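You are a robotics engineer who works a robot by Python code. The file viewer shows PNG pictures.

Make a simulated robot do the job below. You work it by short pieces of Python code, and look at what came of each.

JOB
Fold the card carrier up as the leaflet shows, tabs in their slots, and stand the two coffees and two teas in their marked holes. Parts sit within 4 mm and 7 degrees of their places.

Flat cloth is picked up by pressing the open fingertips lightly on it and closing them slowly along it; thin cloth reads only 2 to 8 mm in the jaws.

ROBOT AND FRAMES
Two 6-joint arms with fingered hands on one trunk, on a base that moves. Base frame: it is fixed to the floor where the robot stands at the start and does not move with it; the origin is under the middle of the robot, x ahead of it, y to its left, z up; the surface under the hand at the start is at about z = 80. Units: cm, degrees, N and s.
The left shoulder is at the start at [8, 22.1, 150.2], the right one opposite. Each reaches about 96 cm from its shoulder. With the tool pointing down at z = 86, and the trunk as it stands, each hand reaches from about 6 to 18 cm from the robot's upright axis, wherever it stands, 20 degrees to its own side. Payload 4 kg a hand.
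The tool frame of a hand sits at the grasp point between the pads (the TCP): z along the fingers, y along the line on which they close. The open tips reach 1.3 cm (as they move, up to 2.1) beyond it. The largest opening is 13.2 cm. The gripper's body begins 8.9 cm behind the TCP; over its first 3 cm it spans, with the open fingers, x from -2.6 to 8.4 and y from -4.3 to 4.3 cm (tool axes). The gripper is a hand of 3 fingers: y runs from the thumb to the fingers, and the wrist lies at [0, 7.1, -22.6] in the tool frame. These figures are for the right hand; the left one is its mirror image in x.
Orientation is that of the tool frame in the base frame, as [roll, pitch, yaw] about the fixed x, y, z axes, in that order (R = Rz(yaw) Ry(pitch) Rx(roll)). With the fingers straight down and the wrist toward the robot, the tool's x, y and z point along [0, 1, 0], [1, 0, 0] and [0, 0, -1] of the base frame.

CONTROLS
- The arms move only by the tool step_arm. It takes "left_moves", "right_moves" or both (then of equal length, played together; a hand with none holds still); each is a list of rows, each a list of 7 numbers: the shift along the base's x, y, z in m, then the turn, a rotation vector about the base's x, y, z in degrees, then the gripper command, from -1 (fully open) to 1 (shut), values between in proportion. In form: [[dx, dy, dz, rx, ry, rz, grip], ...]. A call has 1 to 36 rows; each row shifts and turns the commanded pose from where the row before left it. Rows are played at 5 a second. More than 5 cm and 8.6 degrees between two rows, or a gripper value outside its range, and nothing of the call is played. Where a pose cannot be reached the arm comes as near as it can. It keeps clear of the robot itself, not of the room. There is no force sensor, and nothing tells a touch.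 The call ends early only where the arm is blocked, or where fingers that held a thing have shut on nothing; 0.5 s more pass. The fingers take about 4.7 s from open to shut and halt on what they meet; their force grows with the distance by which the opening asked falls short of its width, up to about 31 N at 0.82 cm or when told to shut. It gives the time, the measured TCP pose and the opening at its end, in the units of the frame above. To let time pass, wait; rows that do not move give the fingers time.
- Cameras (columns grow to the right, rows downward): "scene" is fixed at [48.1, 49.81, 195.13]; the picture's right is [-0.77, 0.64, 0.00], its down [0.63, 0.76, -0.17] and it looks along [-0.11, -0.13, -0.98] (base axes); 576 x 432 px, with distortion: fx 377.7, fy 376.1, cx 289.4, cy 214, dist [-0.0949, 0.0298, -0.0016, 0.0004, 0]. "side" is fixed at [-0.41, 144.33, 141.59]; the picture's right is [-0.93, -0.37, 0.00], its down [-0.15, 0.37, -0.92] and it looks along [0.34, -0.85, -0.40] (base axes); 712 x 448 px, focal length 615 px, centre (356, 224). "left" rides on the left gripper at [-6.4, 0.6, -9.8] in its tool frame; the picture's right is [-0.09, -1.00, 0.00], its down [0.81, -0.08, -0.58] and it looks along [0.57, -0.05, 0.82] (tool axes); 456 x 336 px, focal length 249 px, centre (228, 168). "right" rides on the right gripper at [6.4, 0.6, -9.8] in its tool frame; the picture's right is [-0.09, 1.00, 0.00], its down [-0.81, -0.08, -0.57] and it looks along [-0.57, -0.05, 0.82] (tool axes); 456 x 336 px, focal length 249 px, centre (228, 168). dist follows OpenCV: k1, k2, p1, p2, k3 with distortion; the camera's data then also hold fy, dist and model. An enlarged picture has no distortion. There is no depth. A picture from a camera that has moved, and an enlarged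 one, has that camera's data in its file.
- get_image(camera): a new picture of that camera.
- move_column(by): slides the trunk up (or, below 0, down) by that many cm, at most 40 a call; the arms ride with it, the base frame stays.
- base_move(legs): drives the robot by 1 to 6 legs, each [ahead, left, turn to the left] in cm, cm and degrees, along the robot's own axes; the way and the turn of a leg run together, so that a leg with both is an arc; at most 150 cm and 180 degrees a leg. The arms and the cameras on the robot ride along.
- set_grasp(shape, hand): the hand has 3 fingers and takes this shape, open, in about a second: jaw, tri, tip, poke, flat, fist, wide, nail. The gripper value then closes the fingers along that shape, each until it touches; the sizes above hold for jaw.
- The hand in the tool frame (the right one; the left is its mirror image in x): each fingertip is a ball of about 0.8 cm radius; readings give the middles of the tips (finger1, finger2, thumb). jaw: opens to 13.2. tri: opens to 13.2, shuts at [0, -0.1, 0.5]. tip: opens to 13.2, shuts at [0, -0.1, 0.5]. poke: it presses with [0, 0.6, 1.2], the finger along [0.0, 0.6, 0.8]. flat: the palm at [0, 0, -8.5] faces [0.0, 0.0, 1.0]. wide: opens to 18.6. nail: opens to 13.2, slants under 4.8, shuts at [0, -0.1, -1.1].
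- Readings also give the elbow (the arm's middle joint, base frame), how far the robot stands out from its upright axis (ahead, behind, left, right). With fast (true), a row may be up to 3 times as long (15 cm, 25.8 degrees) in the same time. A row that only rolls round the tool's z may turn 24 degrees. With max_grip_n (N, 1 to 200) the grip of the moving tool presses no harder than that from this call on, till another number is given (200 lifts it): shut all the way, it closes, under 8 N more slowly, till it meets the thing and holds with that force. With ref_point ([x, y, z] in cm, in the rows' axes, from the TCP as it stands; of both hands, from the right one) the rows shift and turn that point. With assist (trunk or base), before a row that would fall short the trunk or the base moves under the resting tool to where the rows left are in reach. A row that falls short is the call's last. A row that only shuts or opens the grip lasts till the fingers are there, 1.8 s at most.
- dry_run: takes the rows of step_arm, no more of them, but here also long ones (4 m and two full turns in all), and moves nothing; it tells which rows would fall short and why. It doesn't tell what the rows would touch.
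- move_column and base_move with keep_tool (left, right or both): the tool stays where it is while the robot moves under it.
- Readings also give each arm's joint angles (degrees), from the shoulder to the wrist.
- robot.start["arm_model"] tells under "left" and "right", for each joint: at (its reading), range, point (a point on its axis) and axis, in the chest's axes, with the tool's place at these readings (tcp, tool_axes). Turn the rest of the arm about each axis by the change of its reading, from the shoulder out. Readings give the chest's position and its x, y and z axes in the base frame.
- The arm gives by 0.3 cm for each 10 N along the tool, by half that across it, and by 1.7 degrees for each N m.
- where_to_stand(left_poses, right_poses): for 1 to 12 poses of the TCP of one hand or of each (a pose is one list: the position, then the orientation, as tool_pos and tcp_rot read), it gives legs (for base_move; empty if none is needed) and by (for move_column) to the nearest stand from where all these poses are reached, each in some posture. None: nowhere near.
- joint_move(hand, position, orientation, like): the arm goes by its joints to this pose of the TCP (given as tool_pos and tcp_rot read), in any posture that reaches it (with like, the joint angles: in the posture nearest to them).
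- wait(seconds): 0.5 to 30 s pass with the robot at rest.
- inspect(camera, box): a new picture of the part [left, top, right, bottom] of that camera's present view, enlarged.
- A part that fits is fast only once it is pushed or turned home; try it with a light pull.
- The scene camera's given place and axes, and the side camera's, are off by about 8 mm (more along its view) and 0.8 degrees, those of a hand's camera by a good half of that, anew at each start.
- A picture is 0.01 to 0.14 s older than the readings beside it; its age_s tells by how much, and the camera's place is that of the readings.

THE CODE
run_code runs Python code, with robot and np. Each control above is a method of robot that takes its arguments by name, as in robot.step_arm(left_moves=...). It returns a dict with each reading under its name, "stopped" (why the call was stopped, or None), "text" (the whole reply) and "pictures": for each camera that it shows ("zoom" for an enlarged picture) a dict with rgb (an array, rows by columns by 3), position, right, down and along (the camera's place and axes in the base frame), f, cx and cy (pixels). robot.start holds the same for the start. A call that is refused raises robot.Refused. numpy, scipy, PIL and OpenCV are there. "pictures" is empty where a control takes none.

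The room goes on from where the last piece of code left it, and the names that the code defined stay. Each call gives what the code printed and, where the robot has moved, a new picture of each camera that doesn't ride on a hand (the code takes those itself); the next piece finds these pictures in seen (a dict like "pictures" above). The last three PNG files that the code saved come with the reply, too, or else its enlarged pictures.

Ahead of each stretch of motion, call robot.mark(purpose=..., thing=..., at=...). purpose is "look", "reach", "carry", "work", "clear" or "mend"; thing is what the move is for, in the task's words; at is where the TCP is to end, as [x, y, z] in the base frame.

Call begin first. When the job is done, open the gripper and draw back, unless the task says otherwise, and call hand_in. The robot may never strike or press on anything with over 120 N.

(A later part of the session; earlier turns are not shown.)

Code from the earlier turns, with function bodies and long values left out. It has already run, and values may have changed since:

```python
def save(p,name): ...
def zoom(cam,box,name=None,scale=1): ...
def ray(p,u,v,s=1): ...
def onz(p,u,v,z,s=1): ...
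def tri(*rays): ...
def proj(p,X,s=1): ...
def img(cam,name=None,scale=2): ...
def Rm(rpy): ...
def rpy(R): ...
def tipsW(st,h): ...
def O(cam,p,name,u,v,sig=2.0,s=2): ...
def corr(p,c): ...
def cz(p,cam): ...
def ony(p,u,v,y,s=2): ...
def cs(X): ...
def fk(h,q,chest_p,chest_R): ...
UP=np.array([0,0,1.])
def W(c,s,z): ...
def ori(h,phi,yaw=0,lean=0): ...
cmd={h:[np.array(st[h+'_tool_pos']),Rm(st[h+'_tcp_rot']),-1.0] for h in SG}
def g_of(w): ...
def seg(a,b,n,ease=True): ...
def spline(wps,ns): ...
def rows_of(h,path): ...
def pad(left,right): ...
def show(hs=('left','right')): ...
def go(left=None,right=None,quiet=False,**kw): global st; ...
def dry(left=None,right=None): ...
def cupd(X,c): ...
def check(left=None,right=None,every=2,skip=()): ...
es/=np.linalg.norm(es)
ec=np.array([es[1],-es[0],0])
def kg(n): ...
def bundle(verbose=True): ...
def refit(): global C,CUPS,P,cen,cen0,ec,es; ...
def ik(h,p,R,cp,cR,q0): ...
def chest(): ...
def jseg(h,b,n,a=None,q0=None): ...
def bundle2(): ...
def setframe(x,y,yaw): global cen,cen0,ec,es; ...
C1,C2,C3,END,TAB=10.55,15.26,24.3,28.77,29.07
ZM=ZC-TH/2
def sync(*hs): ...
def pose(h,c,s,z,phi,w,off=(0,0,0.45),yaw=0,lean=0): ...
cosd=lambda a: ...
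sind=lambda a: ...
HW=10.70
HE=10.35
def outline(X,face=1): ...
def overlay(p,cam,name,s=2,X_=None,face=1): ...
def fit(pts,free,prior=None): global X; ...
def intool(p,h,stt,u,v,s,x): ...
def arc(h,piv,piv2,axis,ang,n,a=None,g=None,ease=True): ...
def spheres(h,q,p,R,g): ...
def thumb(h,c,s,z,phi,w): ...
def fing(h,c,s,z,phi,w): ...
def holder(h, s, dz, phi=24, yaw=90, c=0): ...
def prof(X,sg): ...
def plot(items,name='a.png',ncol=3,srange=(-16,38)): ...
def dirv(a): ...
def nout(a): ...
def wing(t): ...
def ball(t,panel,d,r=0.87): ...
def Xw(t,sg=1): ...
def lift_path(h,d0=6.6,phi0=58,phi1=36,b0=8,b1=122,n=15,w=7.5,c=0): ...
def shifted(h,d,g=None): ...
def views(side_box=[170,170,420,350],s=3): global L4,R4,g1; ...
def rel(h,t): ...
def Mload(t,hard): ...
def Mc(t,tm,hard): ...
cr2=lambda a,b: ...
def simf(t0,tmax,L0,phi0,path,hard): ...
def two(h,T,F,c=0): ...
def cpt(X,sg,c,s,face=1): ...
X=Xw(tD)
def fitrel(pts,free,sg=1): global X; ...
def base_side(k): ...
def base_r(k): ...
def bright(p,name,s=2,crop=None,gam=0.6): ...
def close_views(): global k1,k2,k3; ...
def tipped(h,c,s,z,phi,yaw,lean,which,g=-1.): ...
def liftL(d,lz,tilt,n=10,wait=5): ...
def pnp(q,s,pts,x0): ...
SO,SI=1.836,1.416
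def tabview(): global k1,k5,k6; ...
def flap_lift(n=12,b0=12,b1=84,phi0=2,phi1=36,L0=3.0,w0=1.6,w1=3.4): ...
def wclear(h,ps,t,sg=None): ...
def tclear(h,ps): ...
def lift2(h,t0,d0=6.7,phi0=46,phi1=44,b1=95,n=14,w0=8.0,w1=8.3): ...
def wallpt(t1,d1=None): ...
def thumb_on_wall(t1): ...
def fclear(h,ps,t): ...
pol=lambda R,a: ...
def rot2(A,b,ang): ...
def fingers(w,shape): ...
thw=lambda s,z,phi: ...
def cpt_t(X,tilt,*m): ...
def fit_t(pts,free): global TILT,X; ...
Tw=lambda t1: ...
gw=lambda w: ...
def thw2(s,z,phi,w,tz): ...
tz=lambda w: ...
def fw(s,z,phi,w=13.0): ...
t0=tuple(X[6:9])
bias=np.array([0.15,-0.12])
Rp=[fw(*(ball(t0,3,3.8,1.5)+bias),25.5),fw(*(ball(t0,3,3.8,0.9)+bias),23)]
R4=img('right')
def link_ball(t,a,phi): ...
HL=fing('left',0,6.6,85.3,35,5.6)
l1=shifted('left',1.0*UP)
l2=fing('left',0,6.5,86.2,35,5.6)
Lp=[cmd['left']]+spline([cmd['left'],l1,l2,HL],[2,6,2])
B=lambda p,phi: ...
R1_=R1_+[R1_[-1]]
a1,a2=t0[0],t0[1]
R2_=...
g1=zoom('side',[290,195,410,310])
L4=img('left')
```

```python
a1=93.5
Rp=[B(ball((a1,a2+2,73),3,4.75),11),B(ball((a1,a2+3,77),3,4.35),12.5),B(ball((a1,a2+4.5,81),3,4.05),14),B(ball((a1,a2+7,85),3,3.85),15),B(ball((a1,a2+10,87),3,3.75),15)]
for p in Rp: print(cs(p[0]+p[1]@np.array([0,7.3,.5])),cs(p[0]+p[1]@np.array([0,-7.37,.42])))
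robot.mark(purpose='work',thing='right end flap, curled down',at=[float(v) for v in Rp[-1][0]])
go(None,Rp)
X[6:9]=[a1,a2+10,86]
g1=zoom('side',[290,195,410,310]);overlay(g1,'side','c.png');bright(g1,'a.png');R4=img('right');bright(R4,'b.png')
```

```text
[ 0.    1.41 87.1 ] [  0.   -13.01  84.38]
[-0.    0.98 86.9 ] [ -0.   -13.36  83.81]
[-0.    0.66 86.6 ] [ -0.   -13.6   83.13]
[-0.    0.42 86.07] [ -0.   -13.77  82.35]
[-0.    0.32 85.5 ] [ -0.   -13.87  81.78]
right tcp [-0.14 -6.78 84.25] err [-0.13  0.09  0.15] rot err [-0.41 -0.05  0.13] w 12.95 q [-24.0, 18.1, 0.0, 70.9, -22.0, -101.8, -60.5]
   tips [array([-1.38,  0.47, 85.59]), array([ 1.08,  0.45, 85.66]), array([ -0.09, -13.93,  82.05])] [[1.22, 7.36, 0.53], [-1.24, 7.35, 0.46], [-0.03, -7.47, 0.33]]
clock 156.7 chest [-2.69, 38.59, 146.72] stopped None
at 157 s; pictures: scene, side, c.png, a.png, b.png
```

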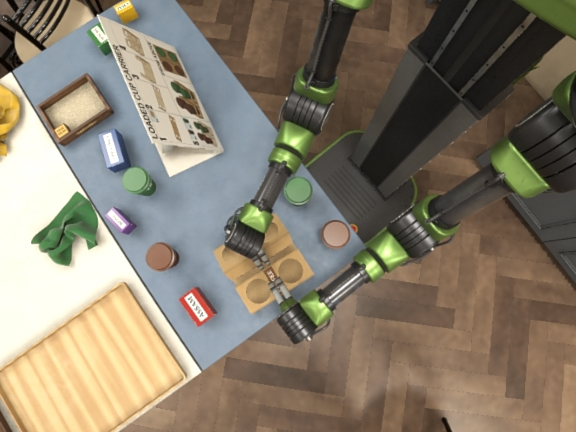

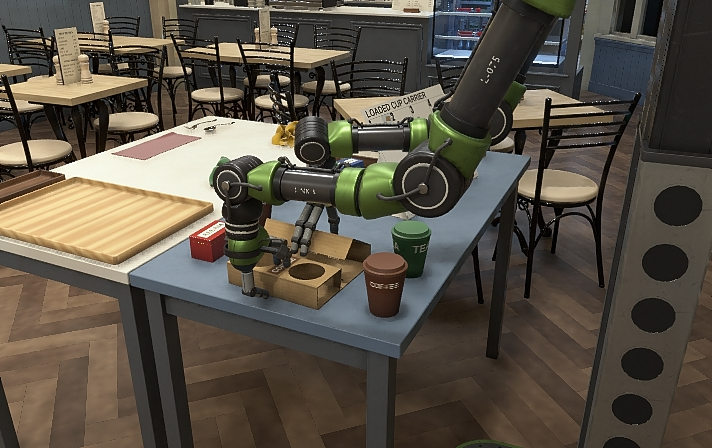

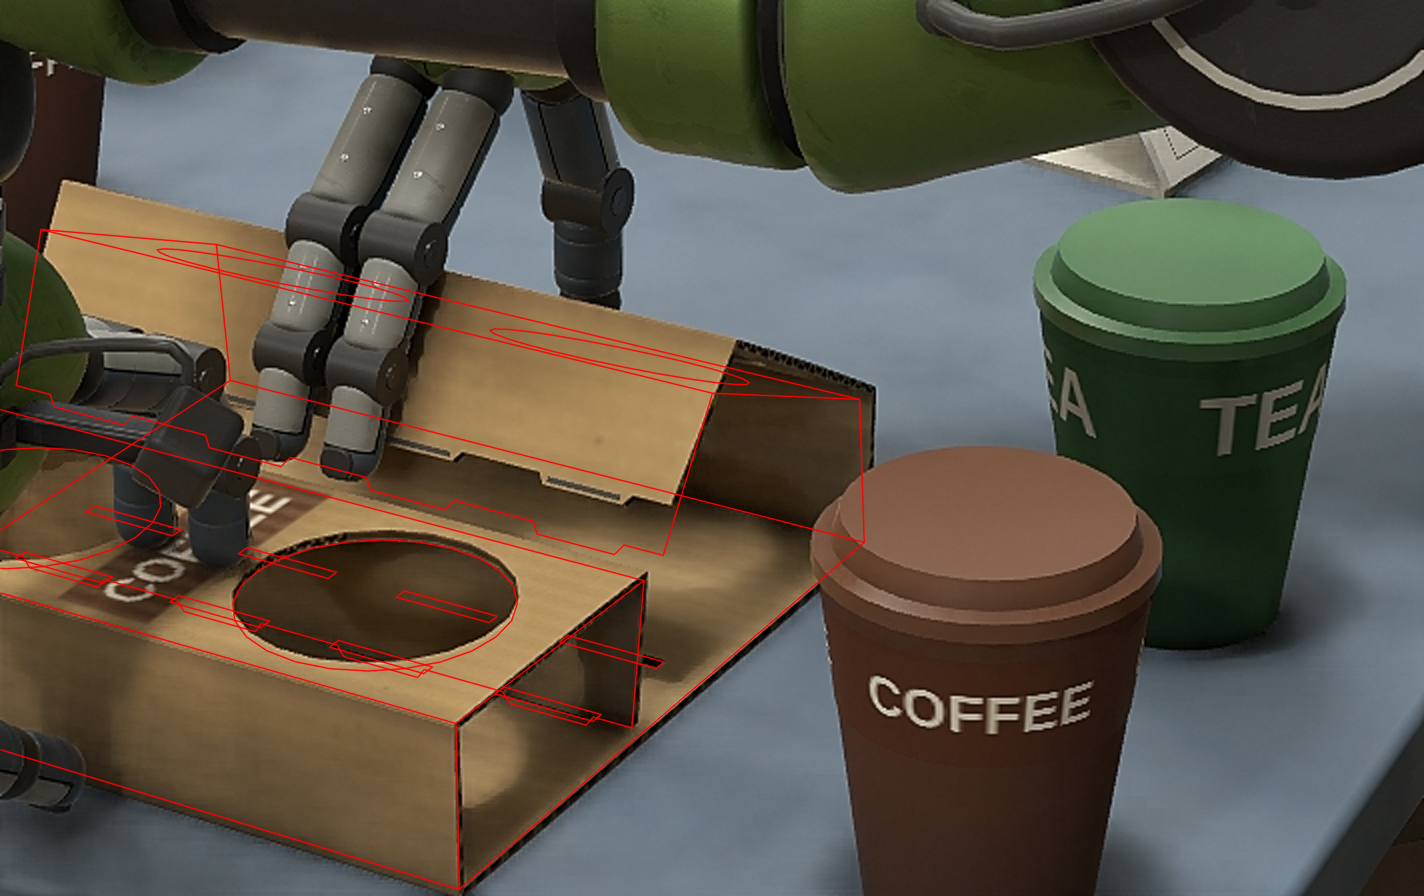

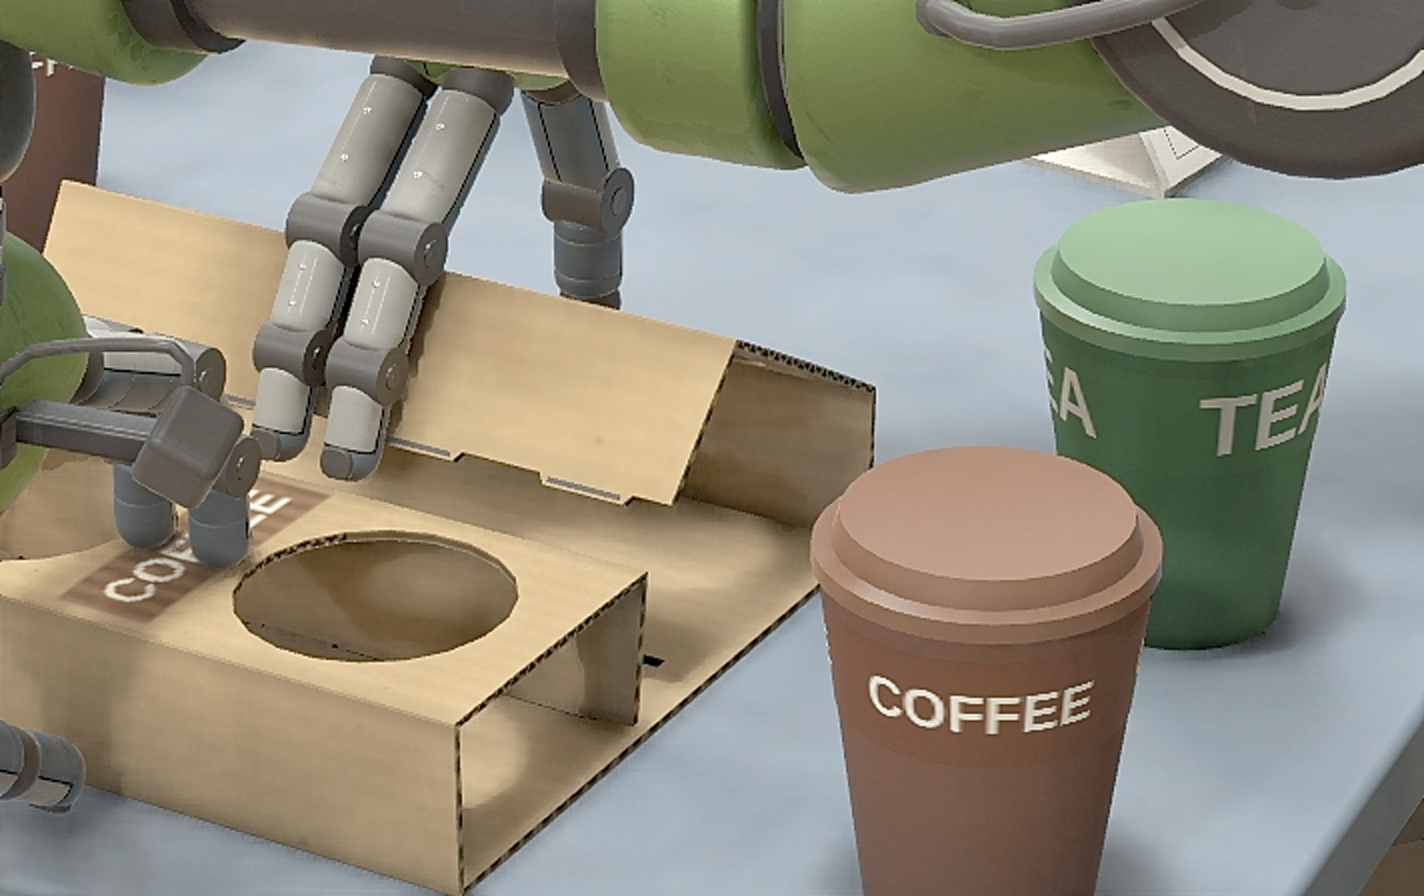

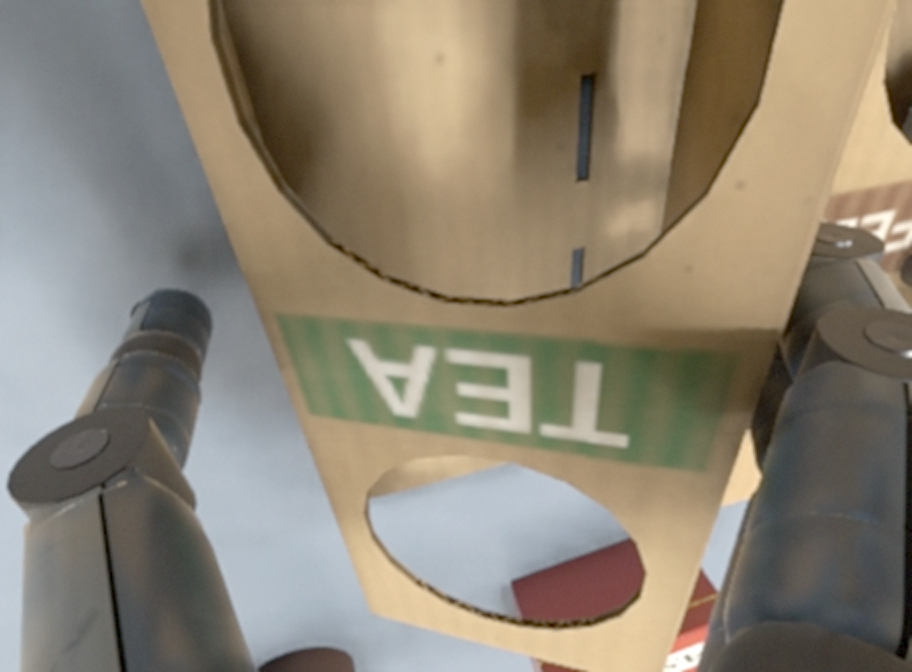

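```python
def fit_side(g,c2,c3,en,extra=()):
    pts=[(g,'side',2,c2,(-1,-HW,C2,0)),(g,'side',2,c3,(-1,-HW,C3,0)),(g,'side',2,en,(-1,-HE,END,0))]+list(extra)
    fitrel(pts,[6,7,8] if not extra else [0,1,6,7,8],-1);print(cs(np.r_[X[:2],0]));setframe(*X[:3]);rel('right',X[6:9])
X[6:9]=[86,60,88]
fit_side(g1,(873,389),(739,345),(674,504),[(g1,'side',2,(459,727),(1,-HW,C2,0)),(g1,'side',2,(646,577),(1,-HW,C3,0)),(g1,'side',2,(667,658),(-1,-9.29,SO,1)),(g1,'side',2,(637,724),(1,-HE,END,0)),(g1,'side',2,(63,181),(-1,HW,C3,-1))])
t0=tuple(X[6:9])
```

```text
X [51.05 42.07 -7.83 89.08 91.7  88.66 86.85 63.03 83.68] off [ 0.   -0.   -0.08] res [0.04 0.09 0.05 0.07 0.05 0.08 0.04 0.06]
c2 [ -0.15 -10.76  84.88] c3 [-0.15 -2.94 89.42] tab tip [-0.15 -0.11 85.58]
[-0.15  0.05  0.  ]
f1 [-0.42 85.59] [(4.8, -11.25), (10.07, -5.02), (5.11, 0.47)]
f2 [-0.4  85.66] [(4.87, -11.23), (10.08, -4.95), (5.04, 0.49)]
th [13.98 82.05] [(2.05, 3.32), (-4.16, -0.86), (-0.6, -13.22)]
wing  [[10.55, 80.18], [10.81, 84.88], [2.99, 89.42], [0.16, 85.58]]
at 157 s; pictures: none, as the robot has not moved
```

```python
def Bw(p,phi,w,fy):
    return [*pose('right',0,*(np.array(p)+bias),phi,13.2,off=(0,fy,0.5))[:2],gw(w)]
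Rp=[Bw(ball(t0,3,L,r),phi,w,fy) for L,r,phi,w,fy in ((4.7,0.65,14.5,12.7,7.25),(4.1,0.75,14,12.2,7.1),(3.5,0.8,13.5,11.7,7.0),(3.0,0.8,13,11.5,6.95))]
for p in Rp: print(cs(p[0]+p[1]@np.array([0,7.3,.5])))
robot.mark(purpose='work',thing='right end flap, curled down',at=[float(v) for v in Rp[-1][0]])
go(None,Rp,max_grip_n=5)
g1=zoom('side',[290,195,410,310]);overlay(g1,'side','c.png');bright(g1,'a.png');R4=img('right');bright(R4,'b.png')
```

```text
[ 0.    0.22 85.92]
[-0.    0.09 86.49]
[ 0.   -0.13 87.03]
[ 0.   -0.37 87.44]
right tcp [-0.01 -7.61 86.36] err [-0.01 -0.01  0.08] rot err [-0.41 -0.04 -0.07] w 12.77 q [-24.2, 17.5, 0.0, 75.3, -24.1, -106.5, -62.0]
   tips [array([-1.16, -0.65, 87.31]), array([ 1.22, -0.58, 87.25]), array([ -0.07, -13.95,  84.24])] [[1.15, 7.0, 0.59], [-1.23, 7.06, 0.67], [0.05, -6.65, 0.69]]
clock 158.0 chest [-2.69, 38.56, 146.72] stopped None
at 159 s; pictures: scene, side, c.png, a.png, b.png
```

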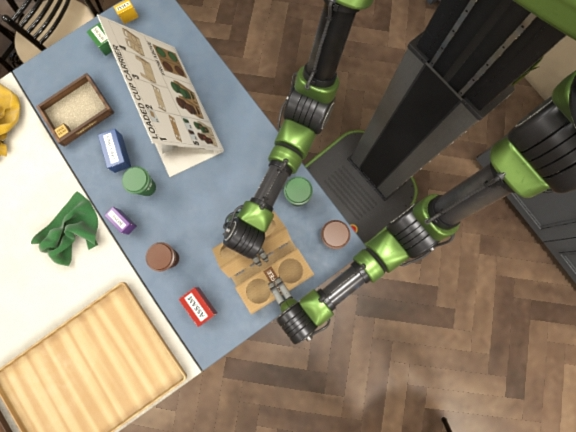

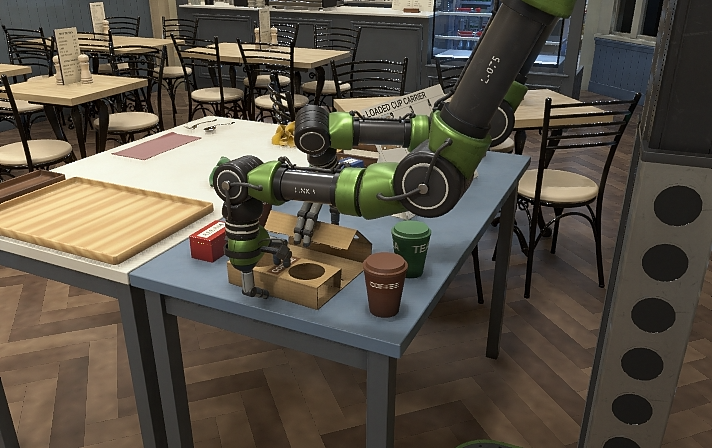

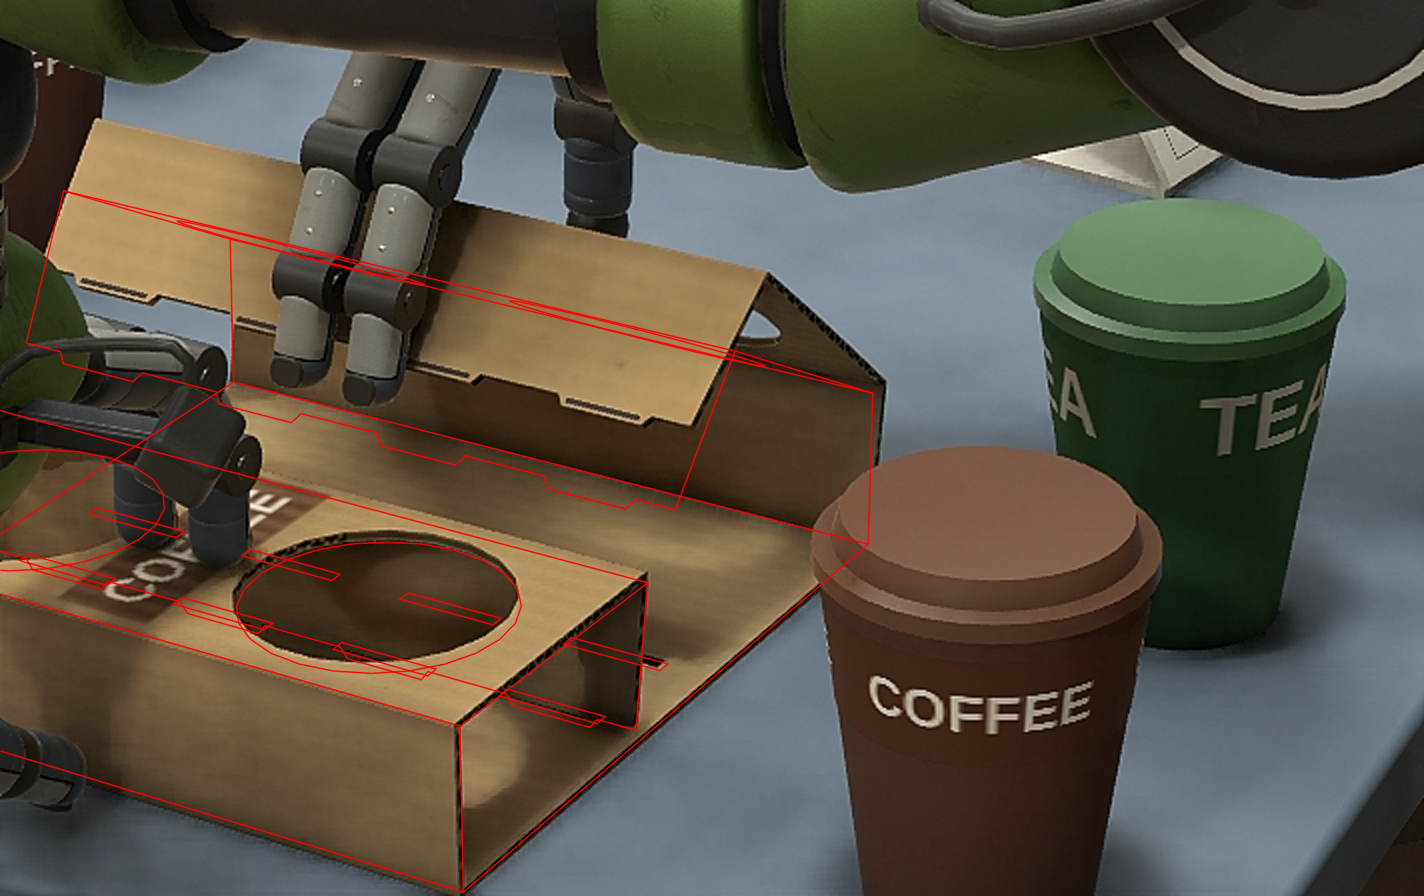

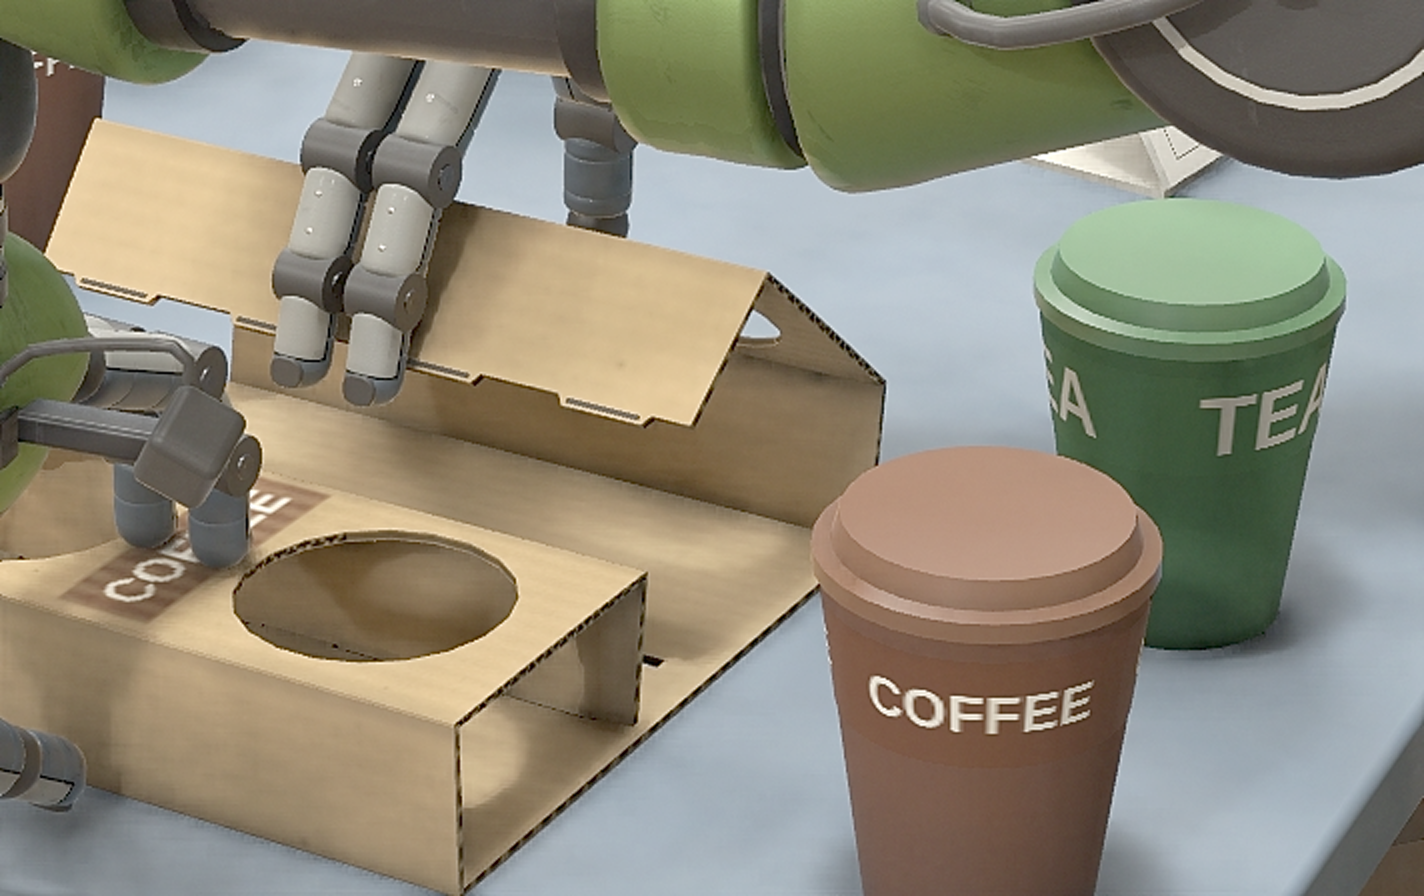

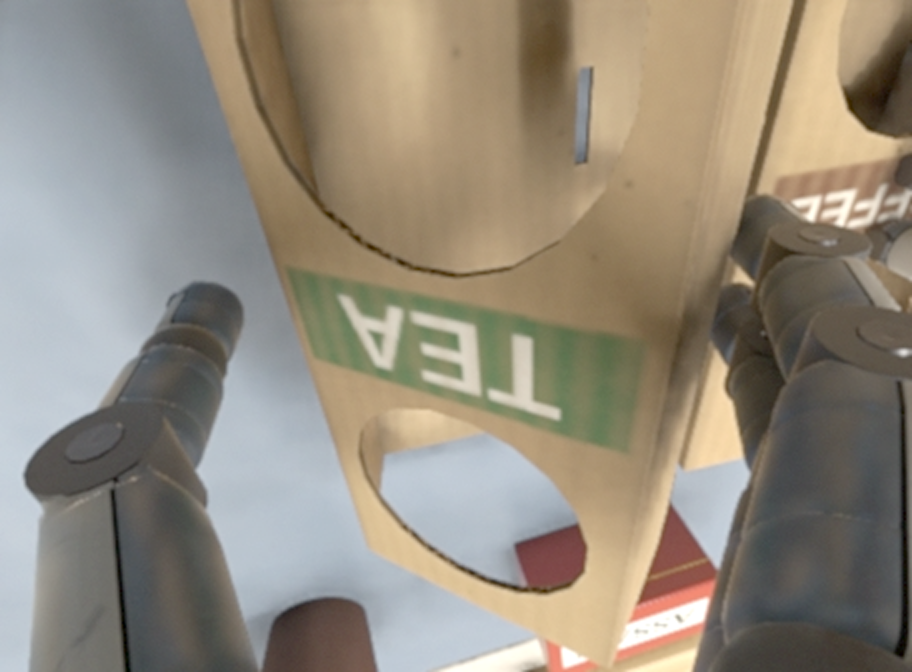

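```python
X[6:9]=[79,54,88]
fit_side(g1,(884,386),(769,277),(694,425),[(g1,'side',2,(459,727),(1,-HW,C2,0)),(g1,'side',2,(646,577),(1,-HW,C3,0)),(g1,'side',2,(667,658),(-1,-9.29,SO,1)),(g1,'side',2,(637,724),(1,-HE,END,0)),(g1,'side',2,(96,119),(-1,HW,C3,-1))])
t0=tuple(X[6:9])
T=ball(t0,1,3.85,0.9);print(T)
tg=thw2(*T,15.5,9.4,0.5)
print(cs(tg[0]+tg[1]@np.array([0,7.1,.55])),cs(tg[0]),cs(cmd['right'][0]))
robot.mark(purpose='reach',thing='right wall, thumb behind it',at=[float(v) for v in tg[0]])
go(None,[[p[0],p[1],tg[2]] for p in seg(cmd['right'],tg,7)]+[tg]*3,max_grip_n=5)
g1=zoom('side',[290,195,410,310]);overlay(g1,'side','c.png');bright(g1,'a.png');R4=img('right');bright(R4,'b.png')
```

```text
X [51.09 41.97 -7.83 89.08 91.7  88.66 79.36 59.62 84.08] off [-0.    0.   -0.01] res [0.06 0.08 0.06 0.05 0.05 0.09 0.05 0.06]
c2 [  0.05 -11.51  84.81] c3 [ 0.05 -4.69 90.74] tab tip [ 0.05 -1.21 87.49]
[ 0.05 -0.09  0.  ]
f1 [ 0.56 87.31] [(5.16, -11.14), (9.84, -5.24), (5.3, 0.25)]
f2 [ 0.49 87.25] [(5.09, -11.2), (9.85, -5.34), (5.39, 0.26)]
th [13.86 84.24] [(4.6, 2.5), (-2.22, 1.17), (-2.32, -11.08)]
wing  [[10.55, 80.18], [11.42, 84.81], [4.6, 90.74], [1.11, 87.49]]
[12.15 83.8 ]
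[ 0.    0.13 87.15] [ 0.   -6.85 85.78] [-0.05 -7.51 86.28]
right tcp [ 0.01 -6.95 85.85] err [-0.   -0.1   0.07] rot err [-0.61 -0.02  0.03] w 12.76 q [-23.8, 17.4, 0.0, 74.7, -22.1, -104.5, -61.7]
   tips [array([-1.14, -0.04, 87.08]), array([ 1.16, -0.17, 86.92]), array([ -0.03, -13.2 ,  83.47])] [[1.15, 7.0, 0.59], [-1.15, 6.83, 0.71], [0.05, -6.65, 0.69]]
clock 162.2 chest [-2.69, 38.56, 146.72] stopped None
at 164 s; pictures: scene, side, c.png, a.png, b.png
```

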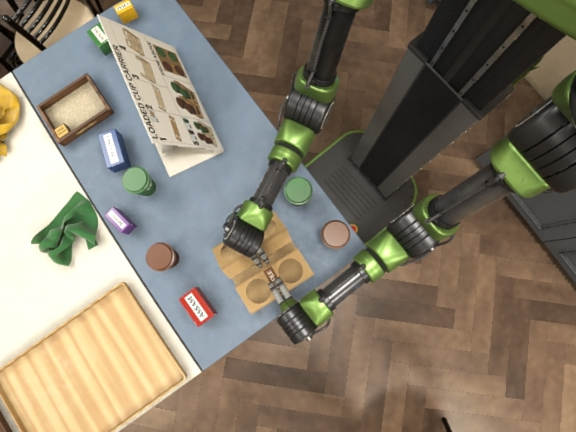

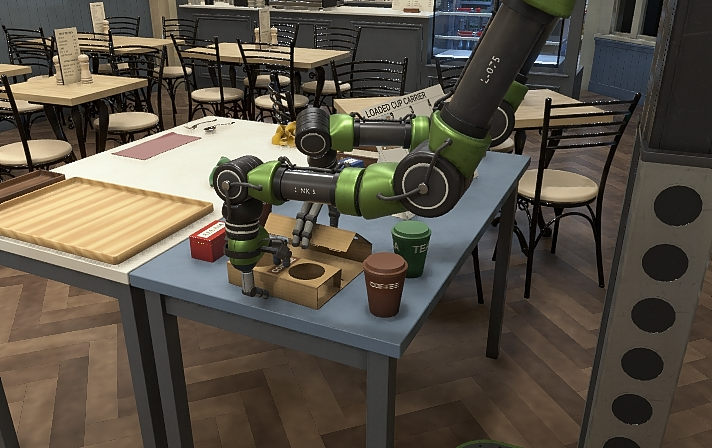

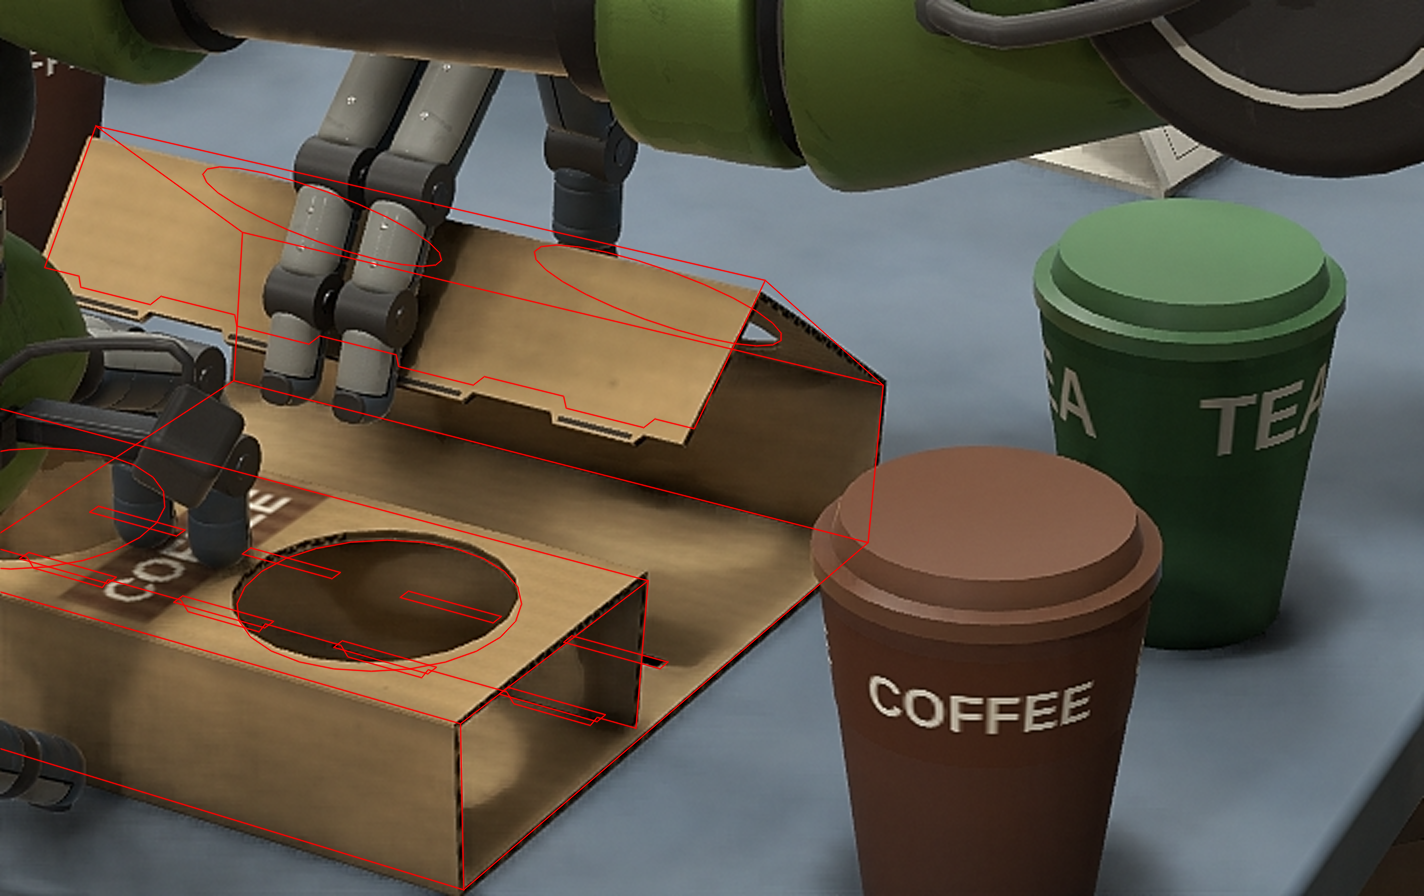

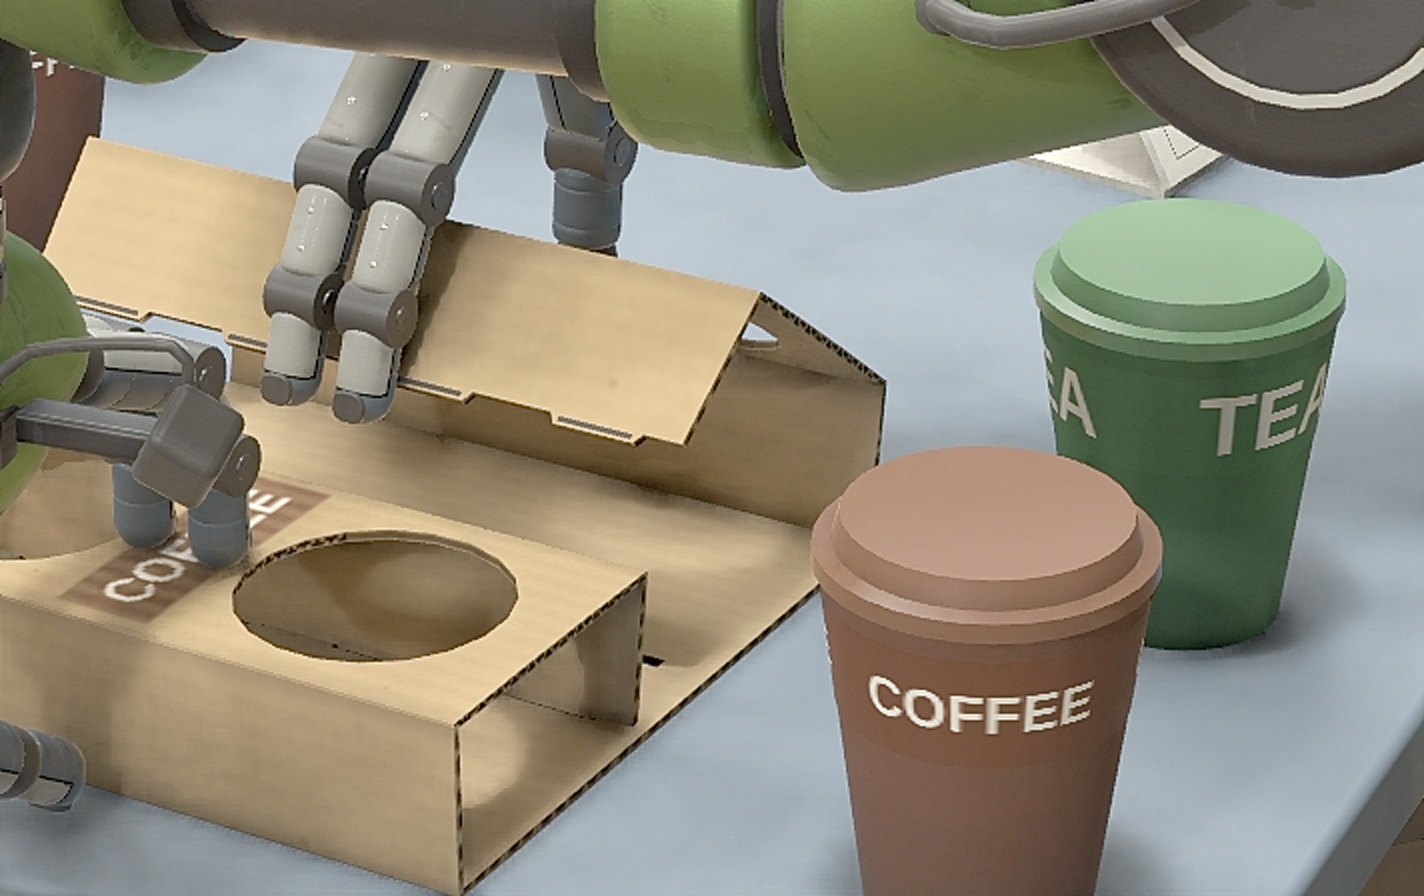

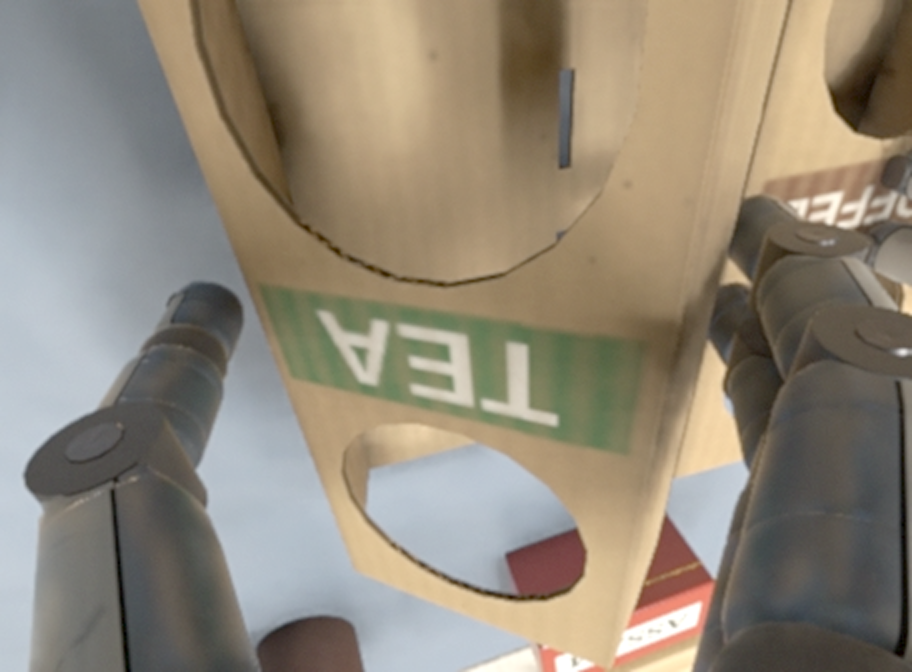

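```python
go(None,[cmd['right']]*3,max_grip_n=14)
g1=zoom('side',[290,195,410,310]);bright(g1,'a.png');R4=img('right');bright(R4,'b.png')
```

```text
right tcp [-0.14 -7.05 85.76] err [-0.16 -0.17 -0.02] rot err [-0.61 -0.02  0.03] w 11.25 q [-23.7, 17.3, 0.0, 74.7, -22.1, -104.4, -61.7]
   tips [array([-1.41, -1.28, 86.49]), array([ 1.09, -1.39, 86.4 ]), array([ -0.12, -12.15,  83.68])] [[1.27, 5.76, 0.78], [-1.23, 5.63, 0.84], [-0.01, -5.47, 0.7]]
clock 166.9 chest [-2.67, 38.52, 146.61] stopped None
at 168 s; pictures: scene, side, a.png, b.png
```

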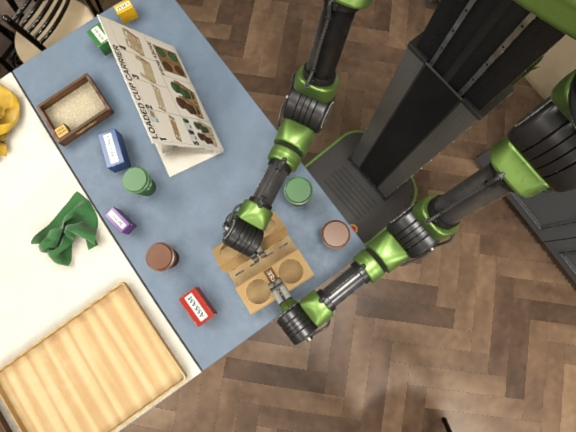

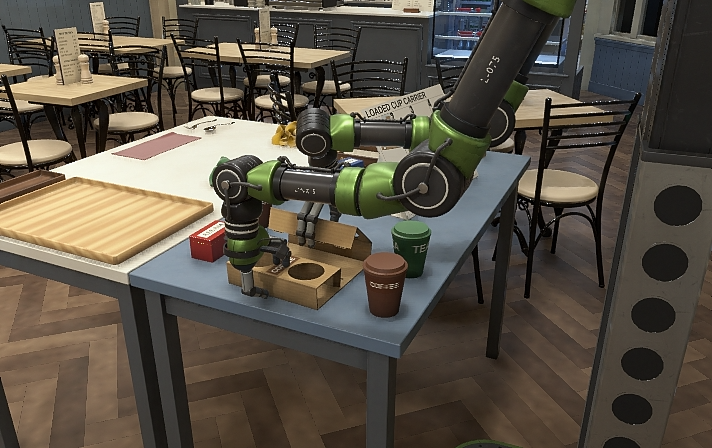

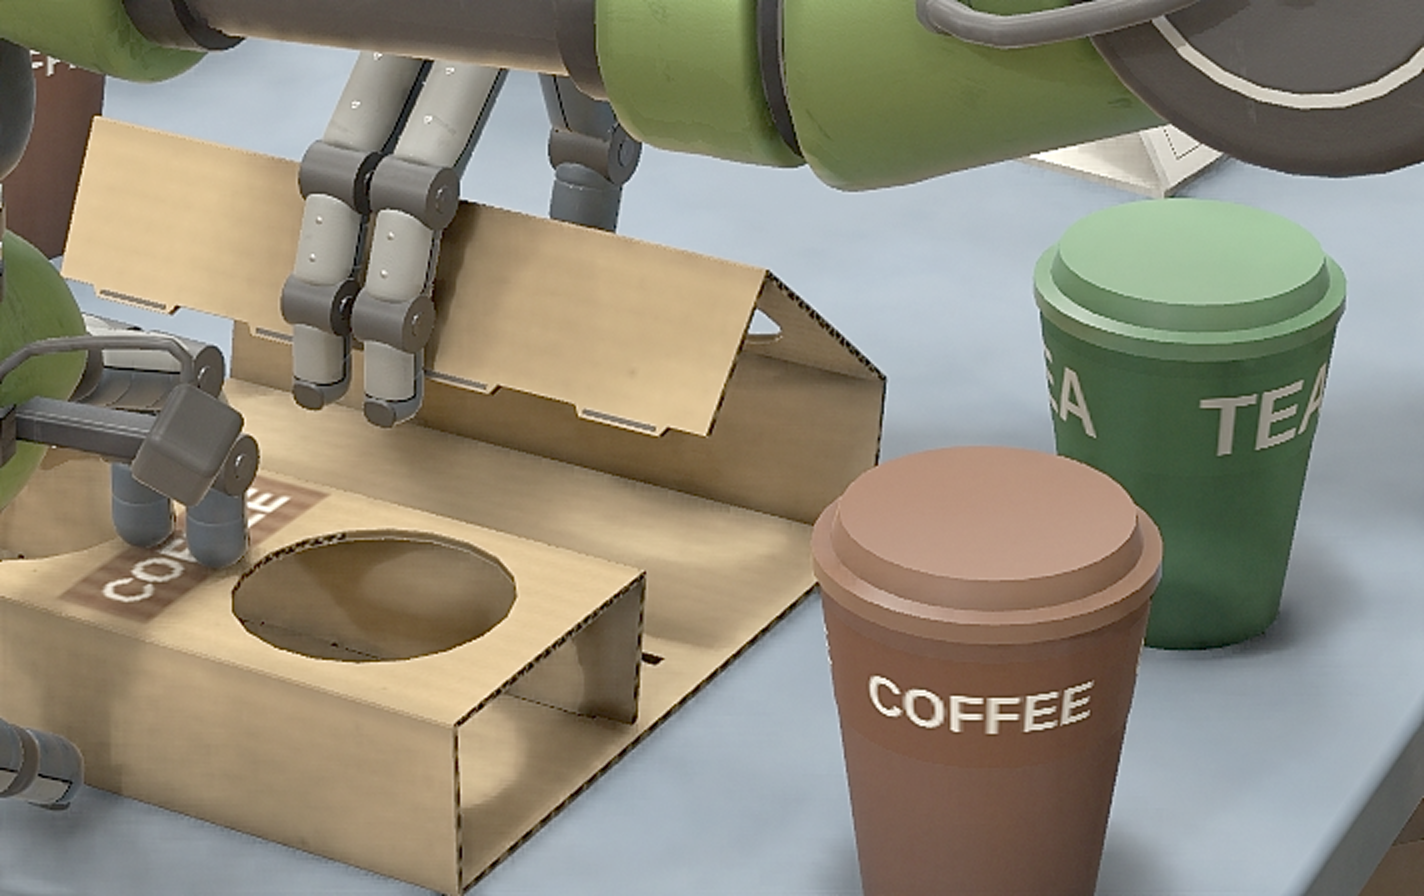

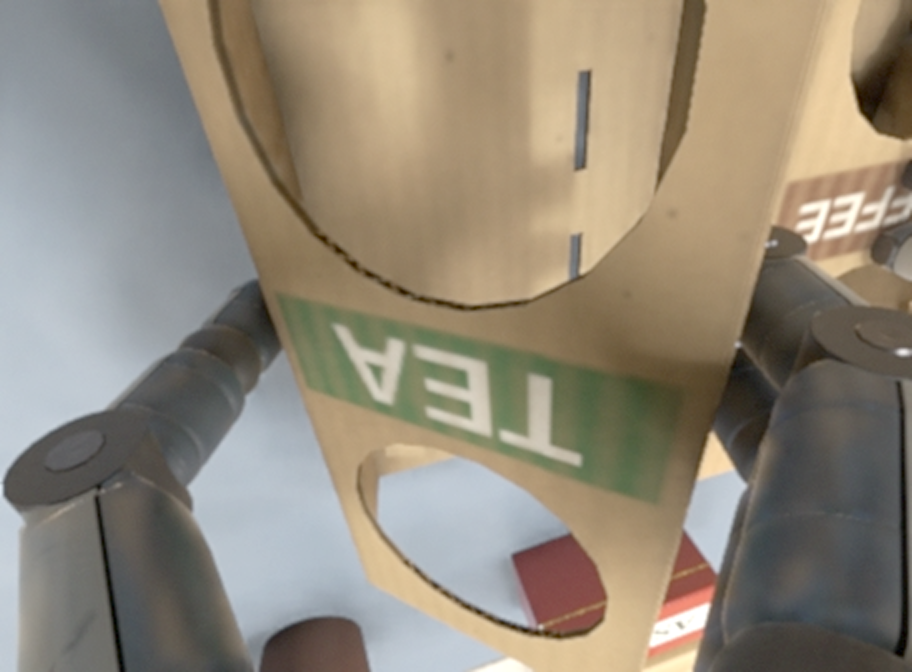

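```python
pv=W(0,-C1,ZM)
Rp=arc('right',pv,pv+0.2*es,-ec,10.5,4)
print([cs(p[0]+p[1]@np.array([0,5.7,.8])) for p in Rp],cs(Rp[-1][0]+Rp[-1][1]@np.array([0,-5.47,.7])));check(None,Rp,1)
robot.mark(purpose='work',thing='right wall, upright',at=[float(v) for v in Rp[-1][0]])
go(None,Rp)
g1=zoom('side',[290,195,410,310]);bright(g1,'a.png');R4=img('right');bright(R4,'b.png')
```

```text
[array([ 0.  , -0.9 , 86.21]), array([ 0.  , -0.51, 85.65]), array([ 0.  , -0.15, 85.07]), array([ 0.  ,  0.05, 84.72])] [  0.   -11.08  83.84]
{'left ik': (-0.0, 3), 'left leaflet': (44.4, (3, 'dist')), 'left cups': (13.1, (0, 'cam', 'cofNear')), 'right ik': (-0.0, 3), 'right leaflet': (23.9, (0, 'prox')), 'right cups': (9.1, (0, 'cam', 'teaNear')), 'arms': (5.2, (3, 'dist', 'mid'))}
{'left': array([ -2.,  16.,   0.,  71.,  -5., -87., -96.]), 'right': array([ -29.,   23.,    0.,   64.,  -29., -108.,  -57.])}
right tcp [-0.08 -5.94 85.09] err [-0.11 -0.23  0.07] rot err [-0.23 -0.17  0.03] w 9.2 q [-28.6, 22.7, 0.0, 64.5, -29.2, -107.3, -57.4]
   tips [array([-1.22, -0.72, 85.05]), array([ 1.22, -0.65, 84.87]), array([ -0.06, -11.32,  84.25])] [[1.14, 5.2, 0.47], [-1.3, 5.25, 0.67], [-0.01, -5.43, 0.39]]
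clock 169.2 chest [-2.66, 38.52, 146.61] stopped None
at 170 s; pictures: scene, side, a.png, b.png
```

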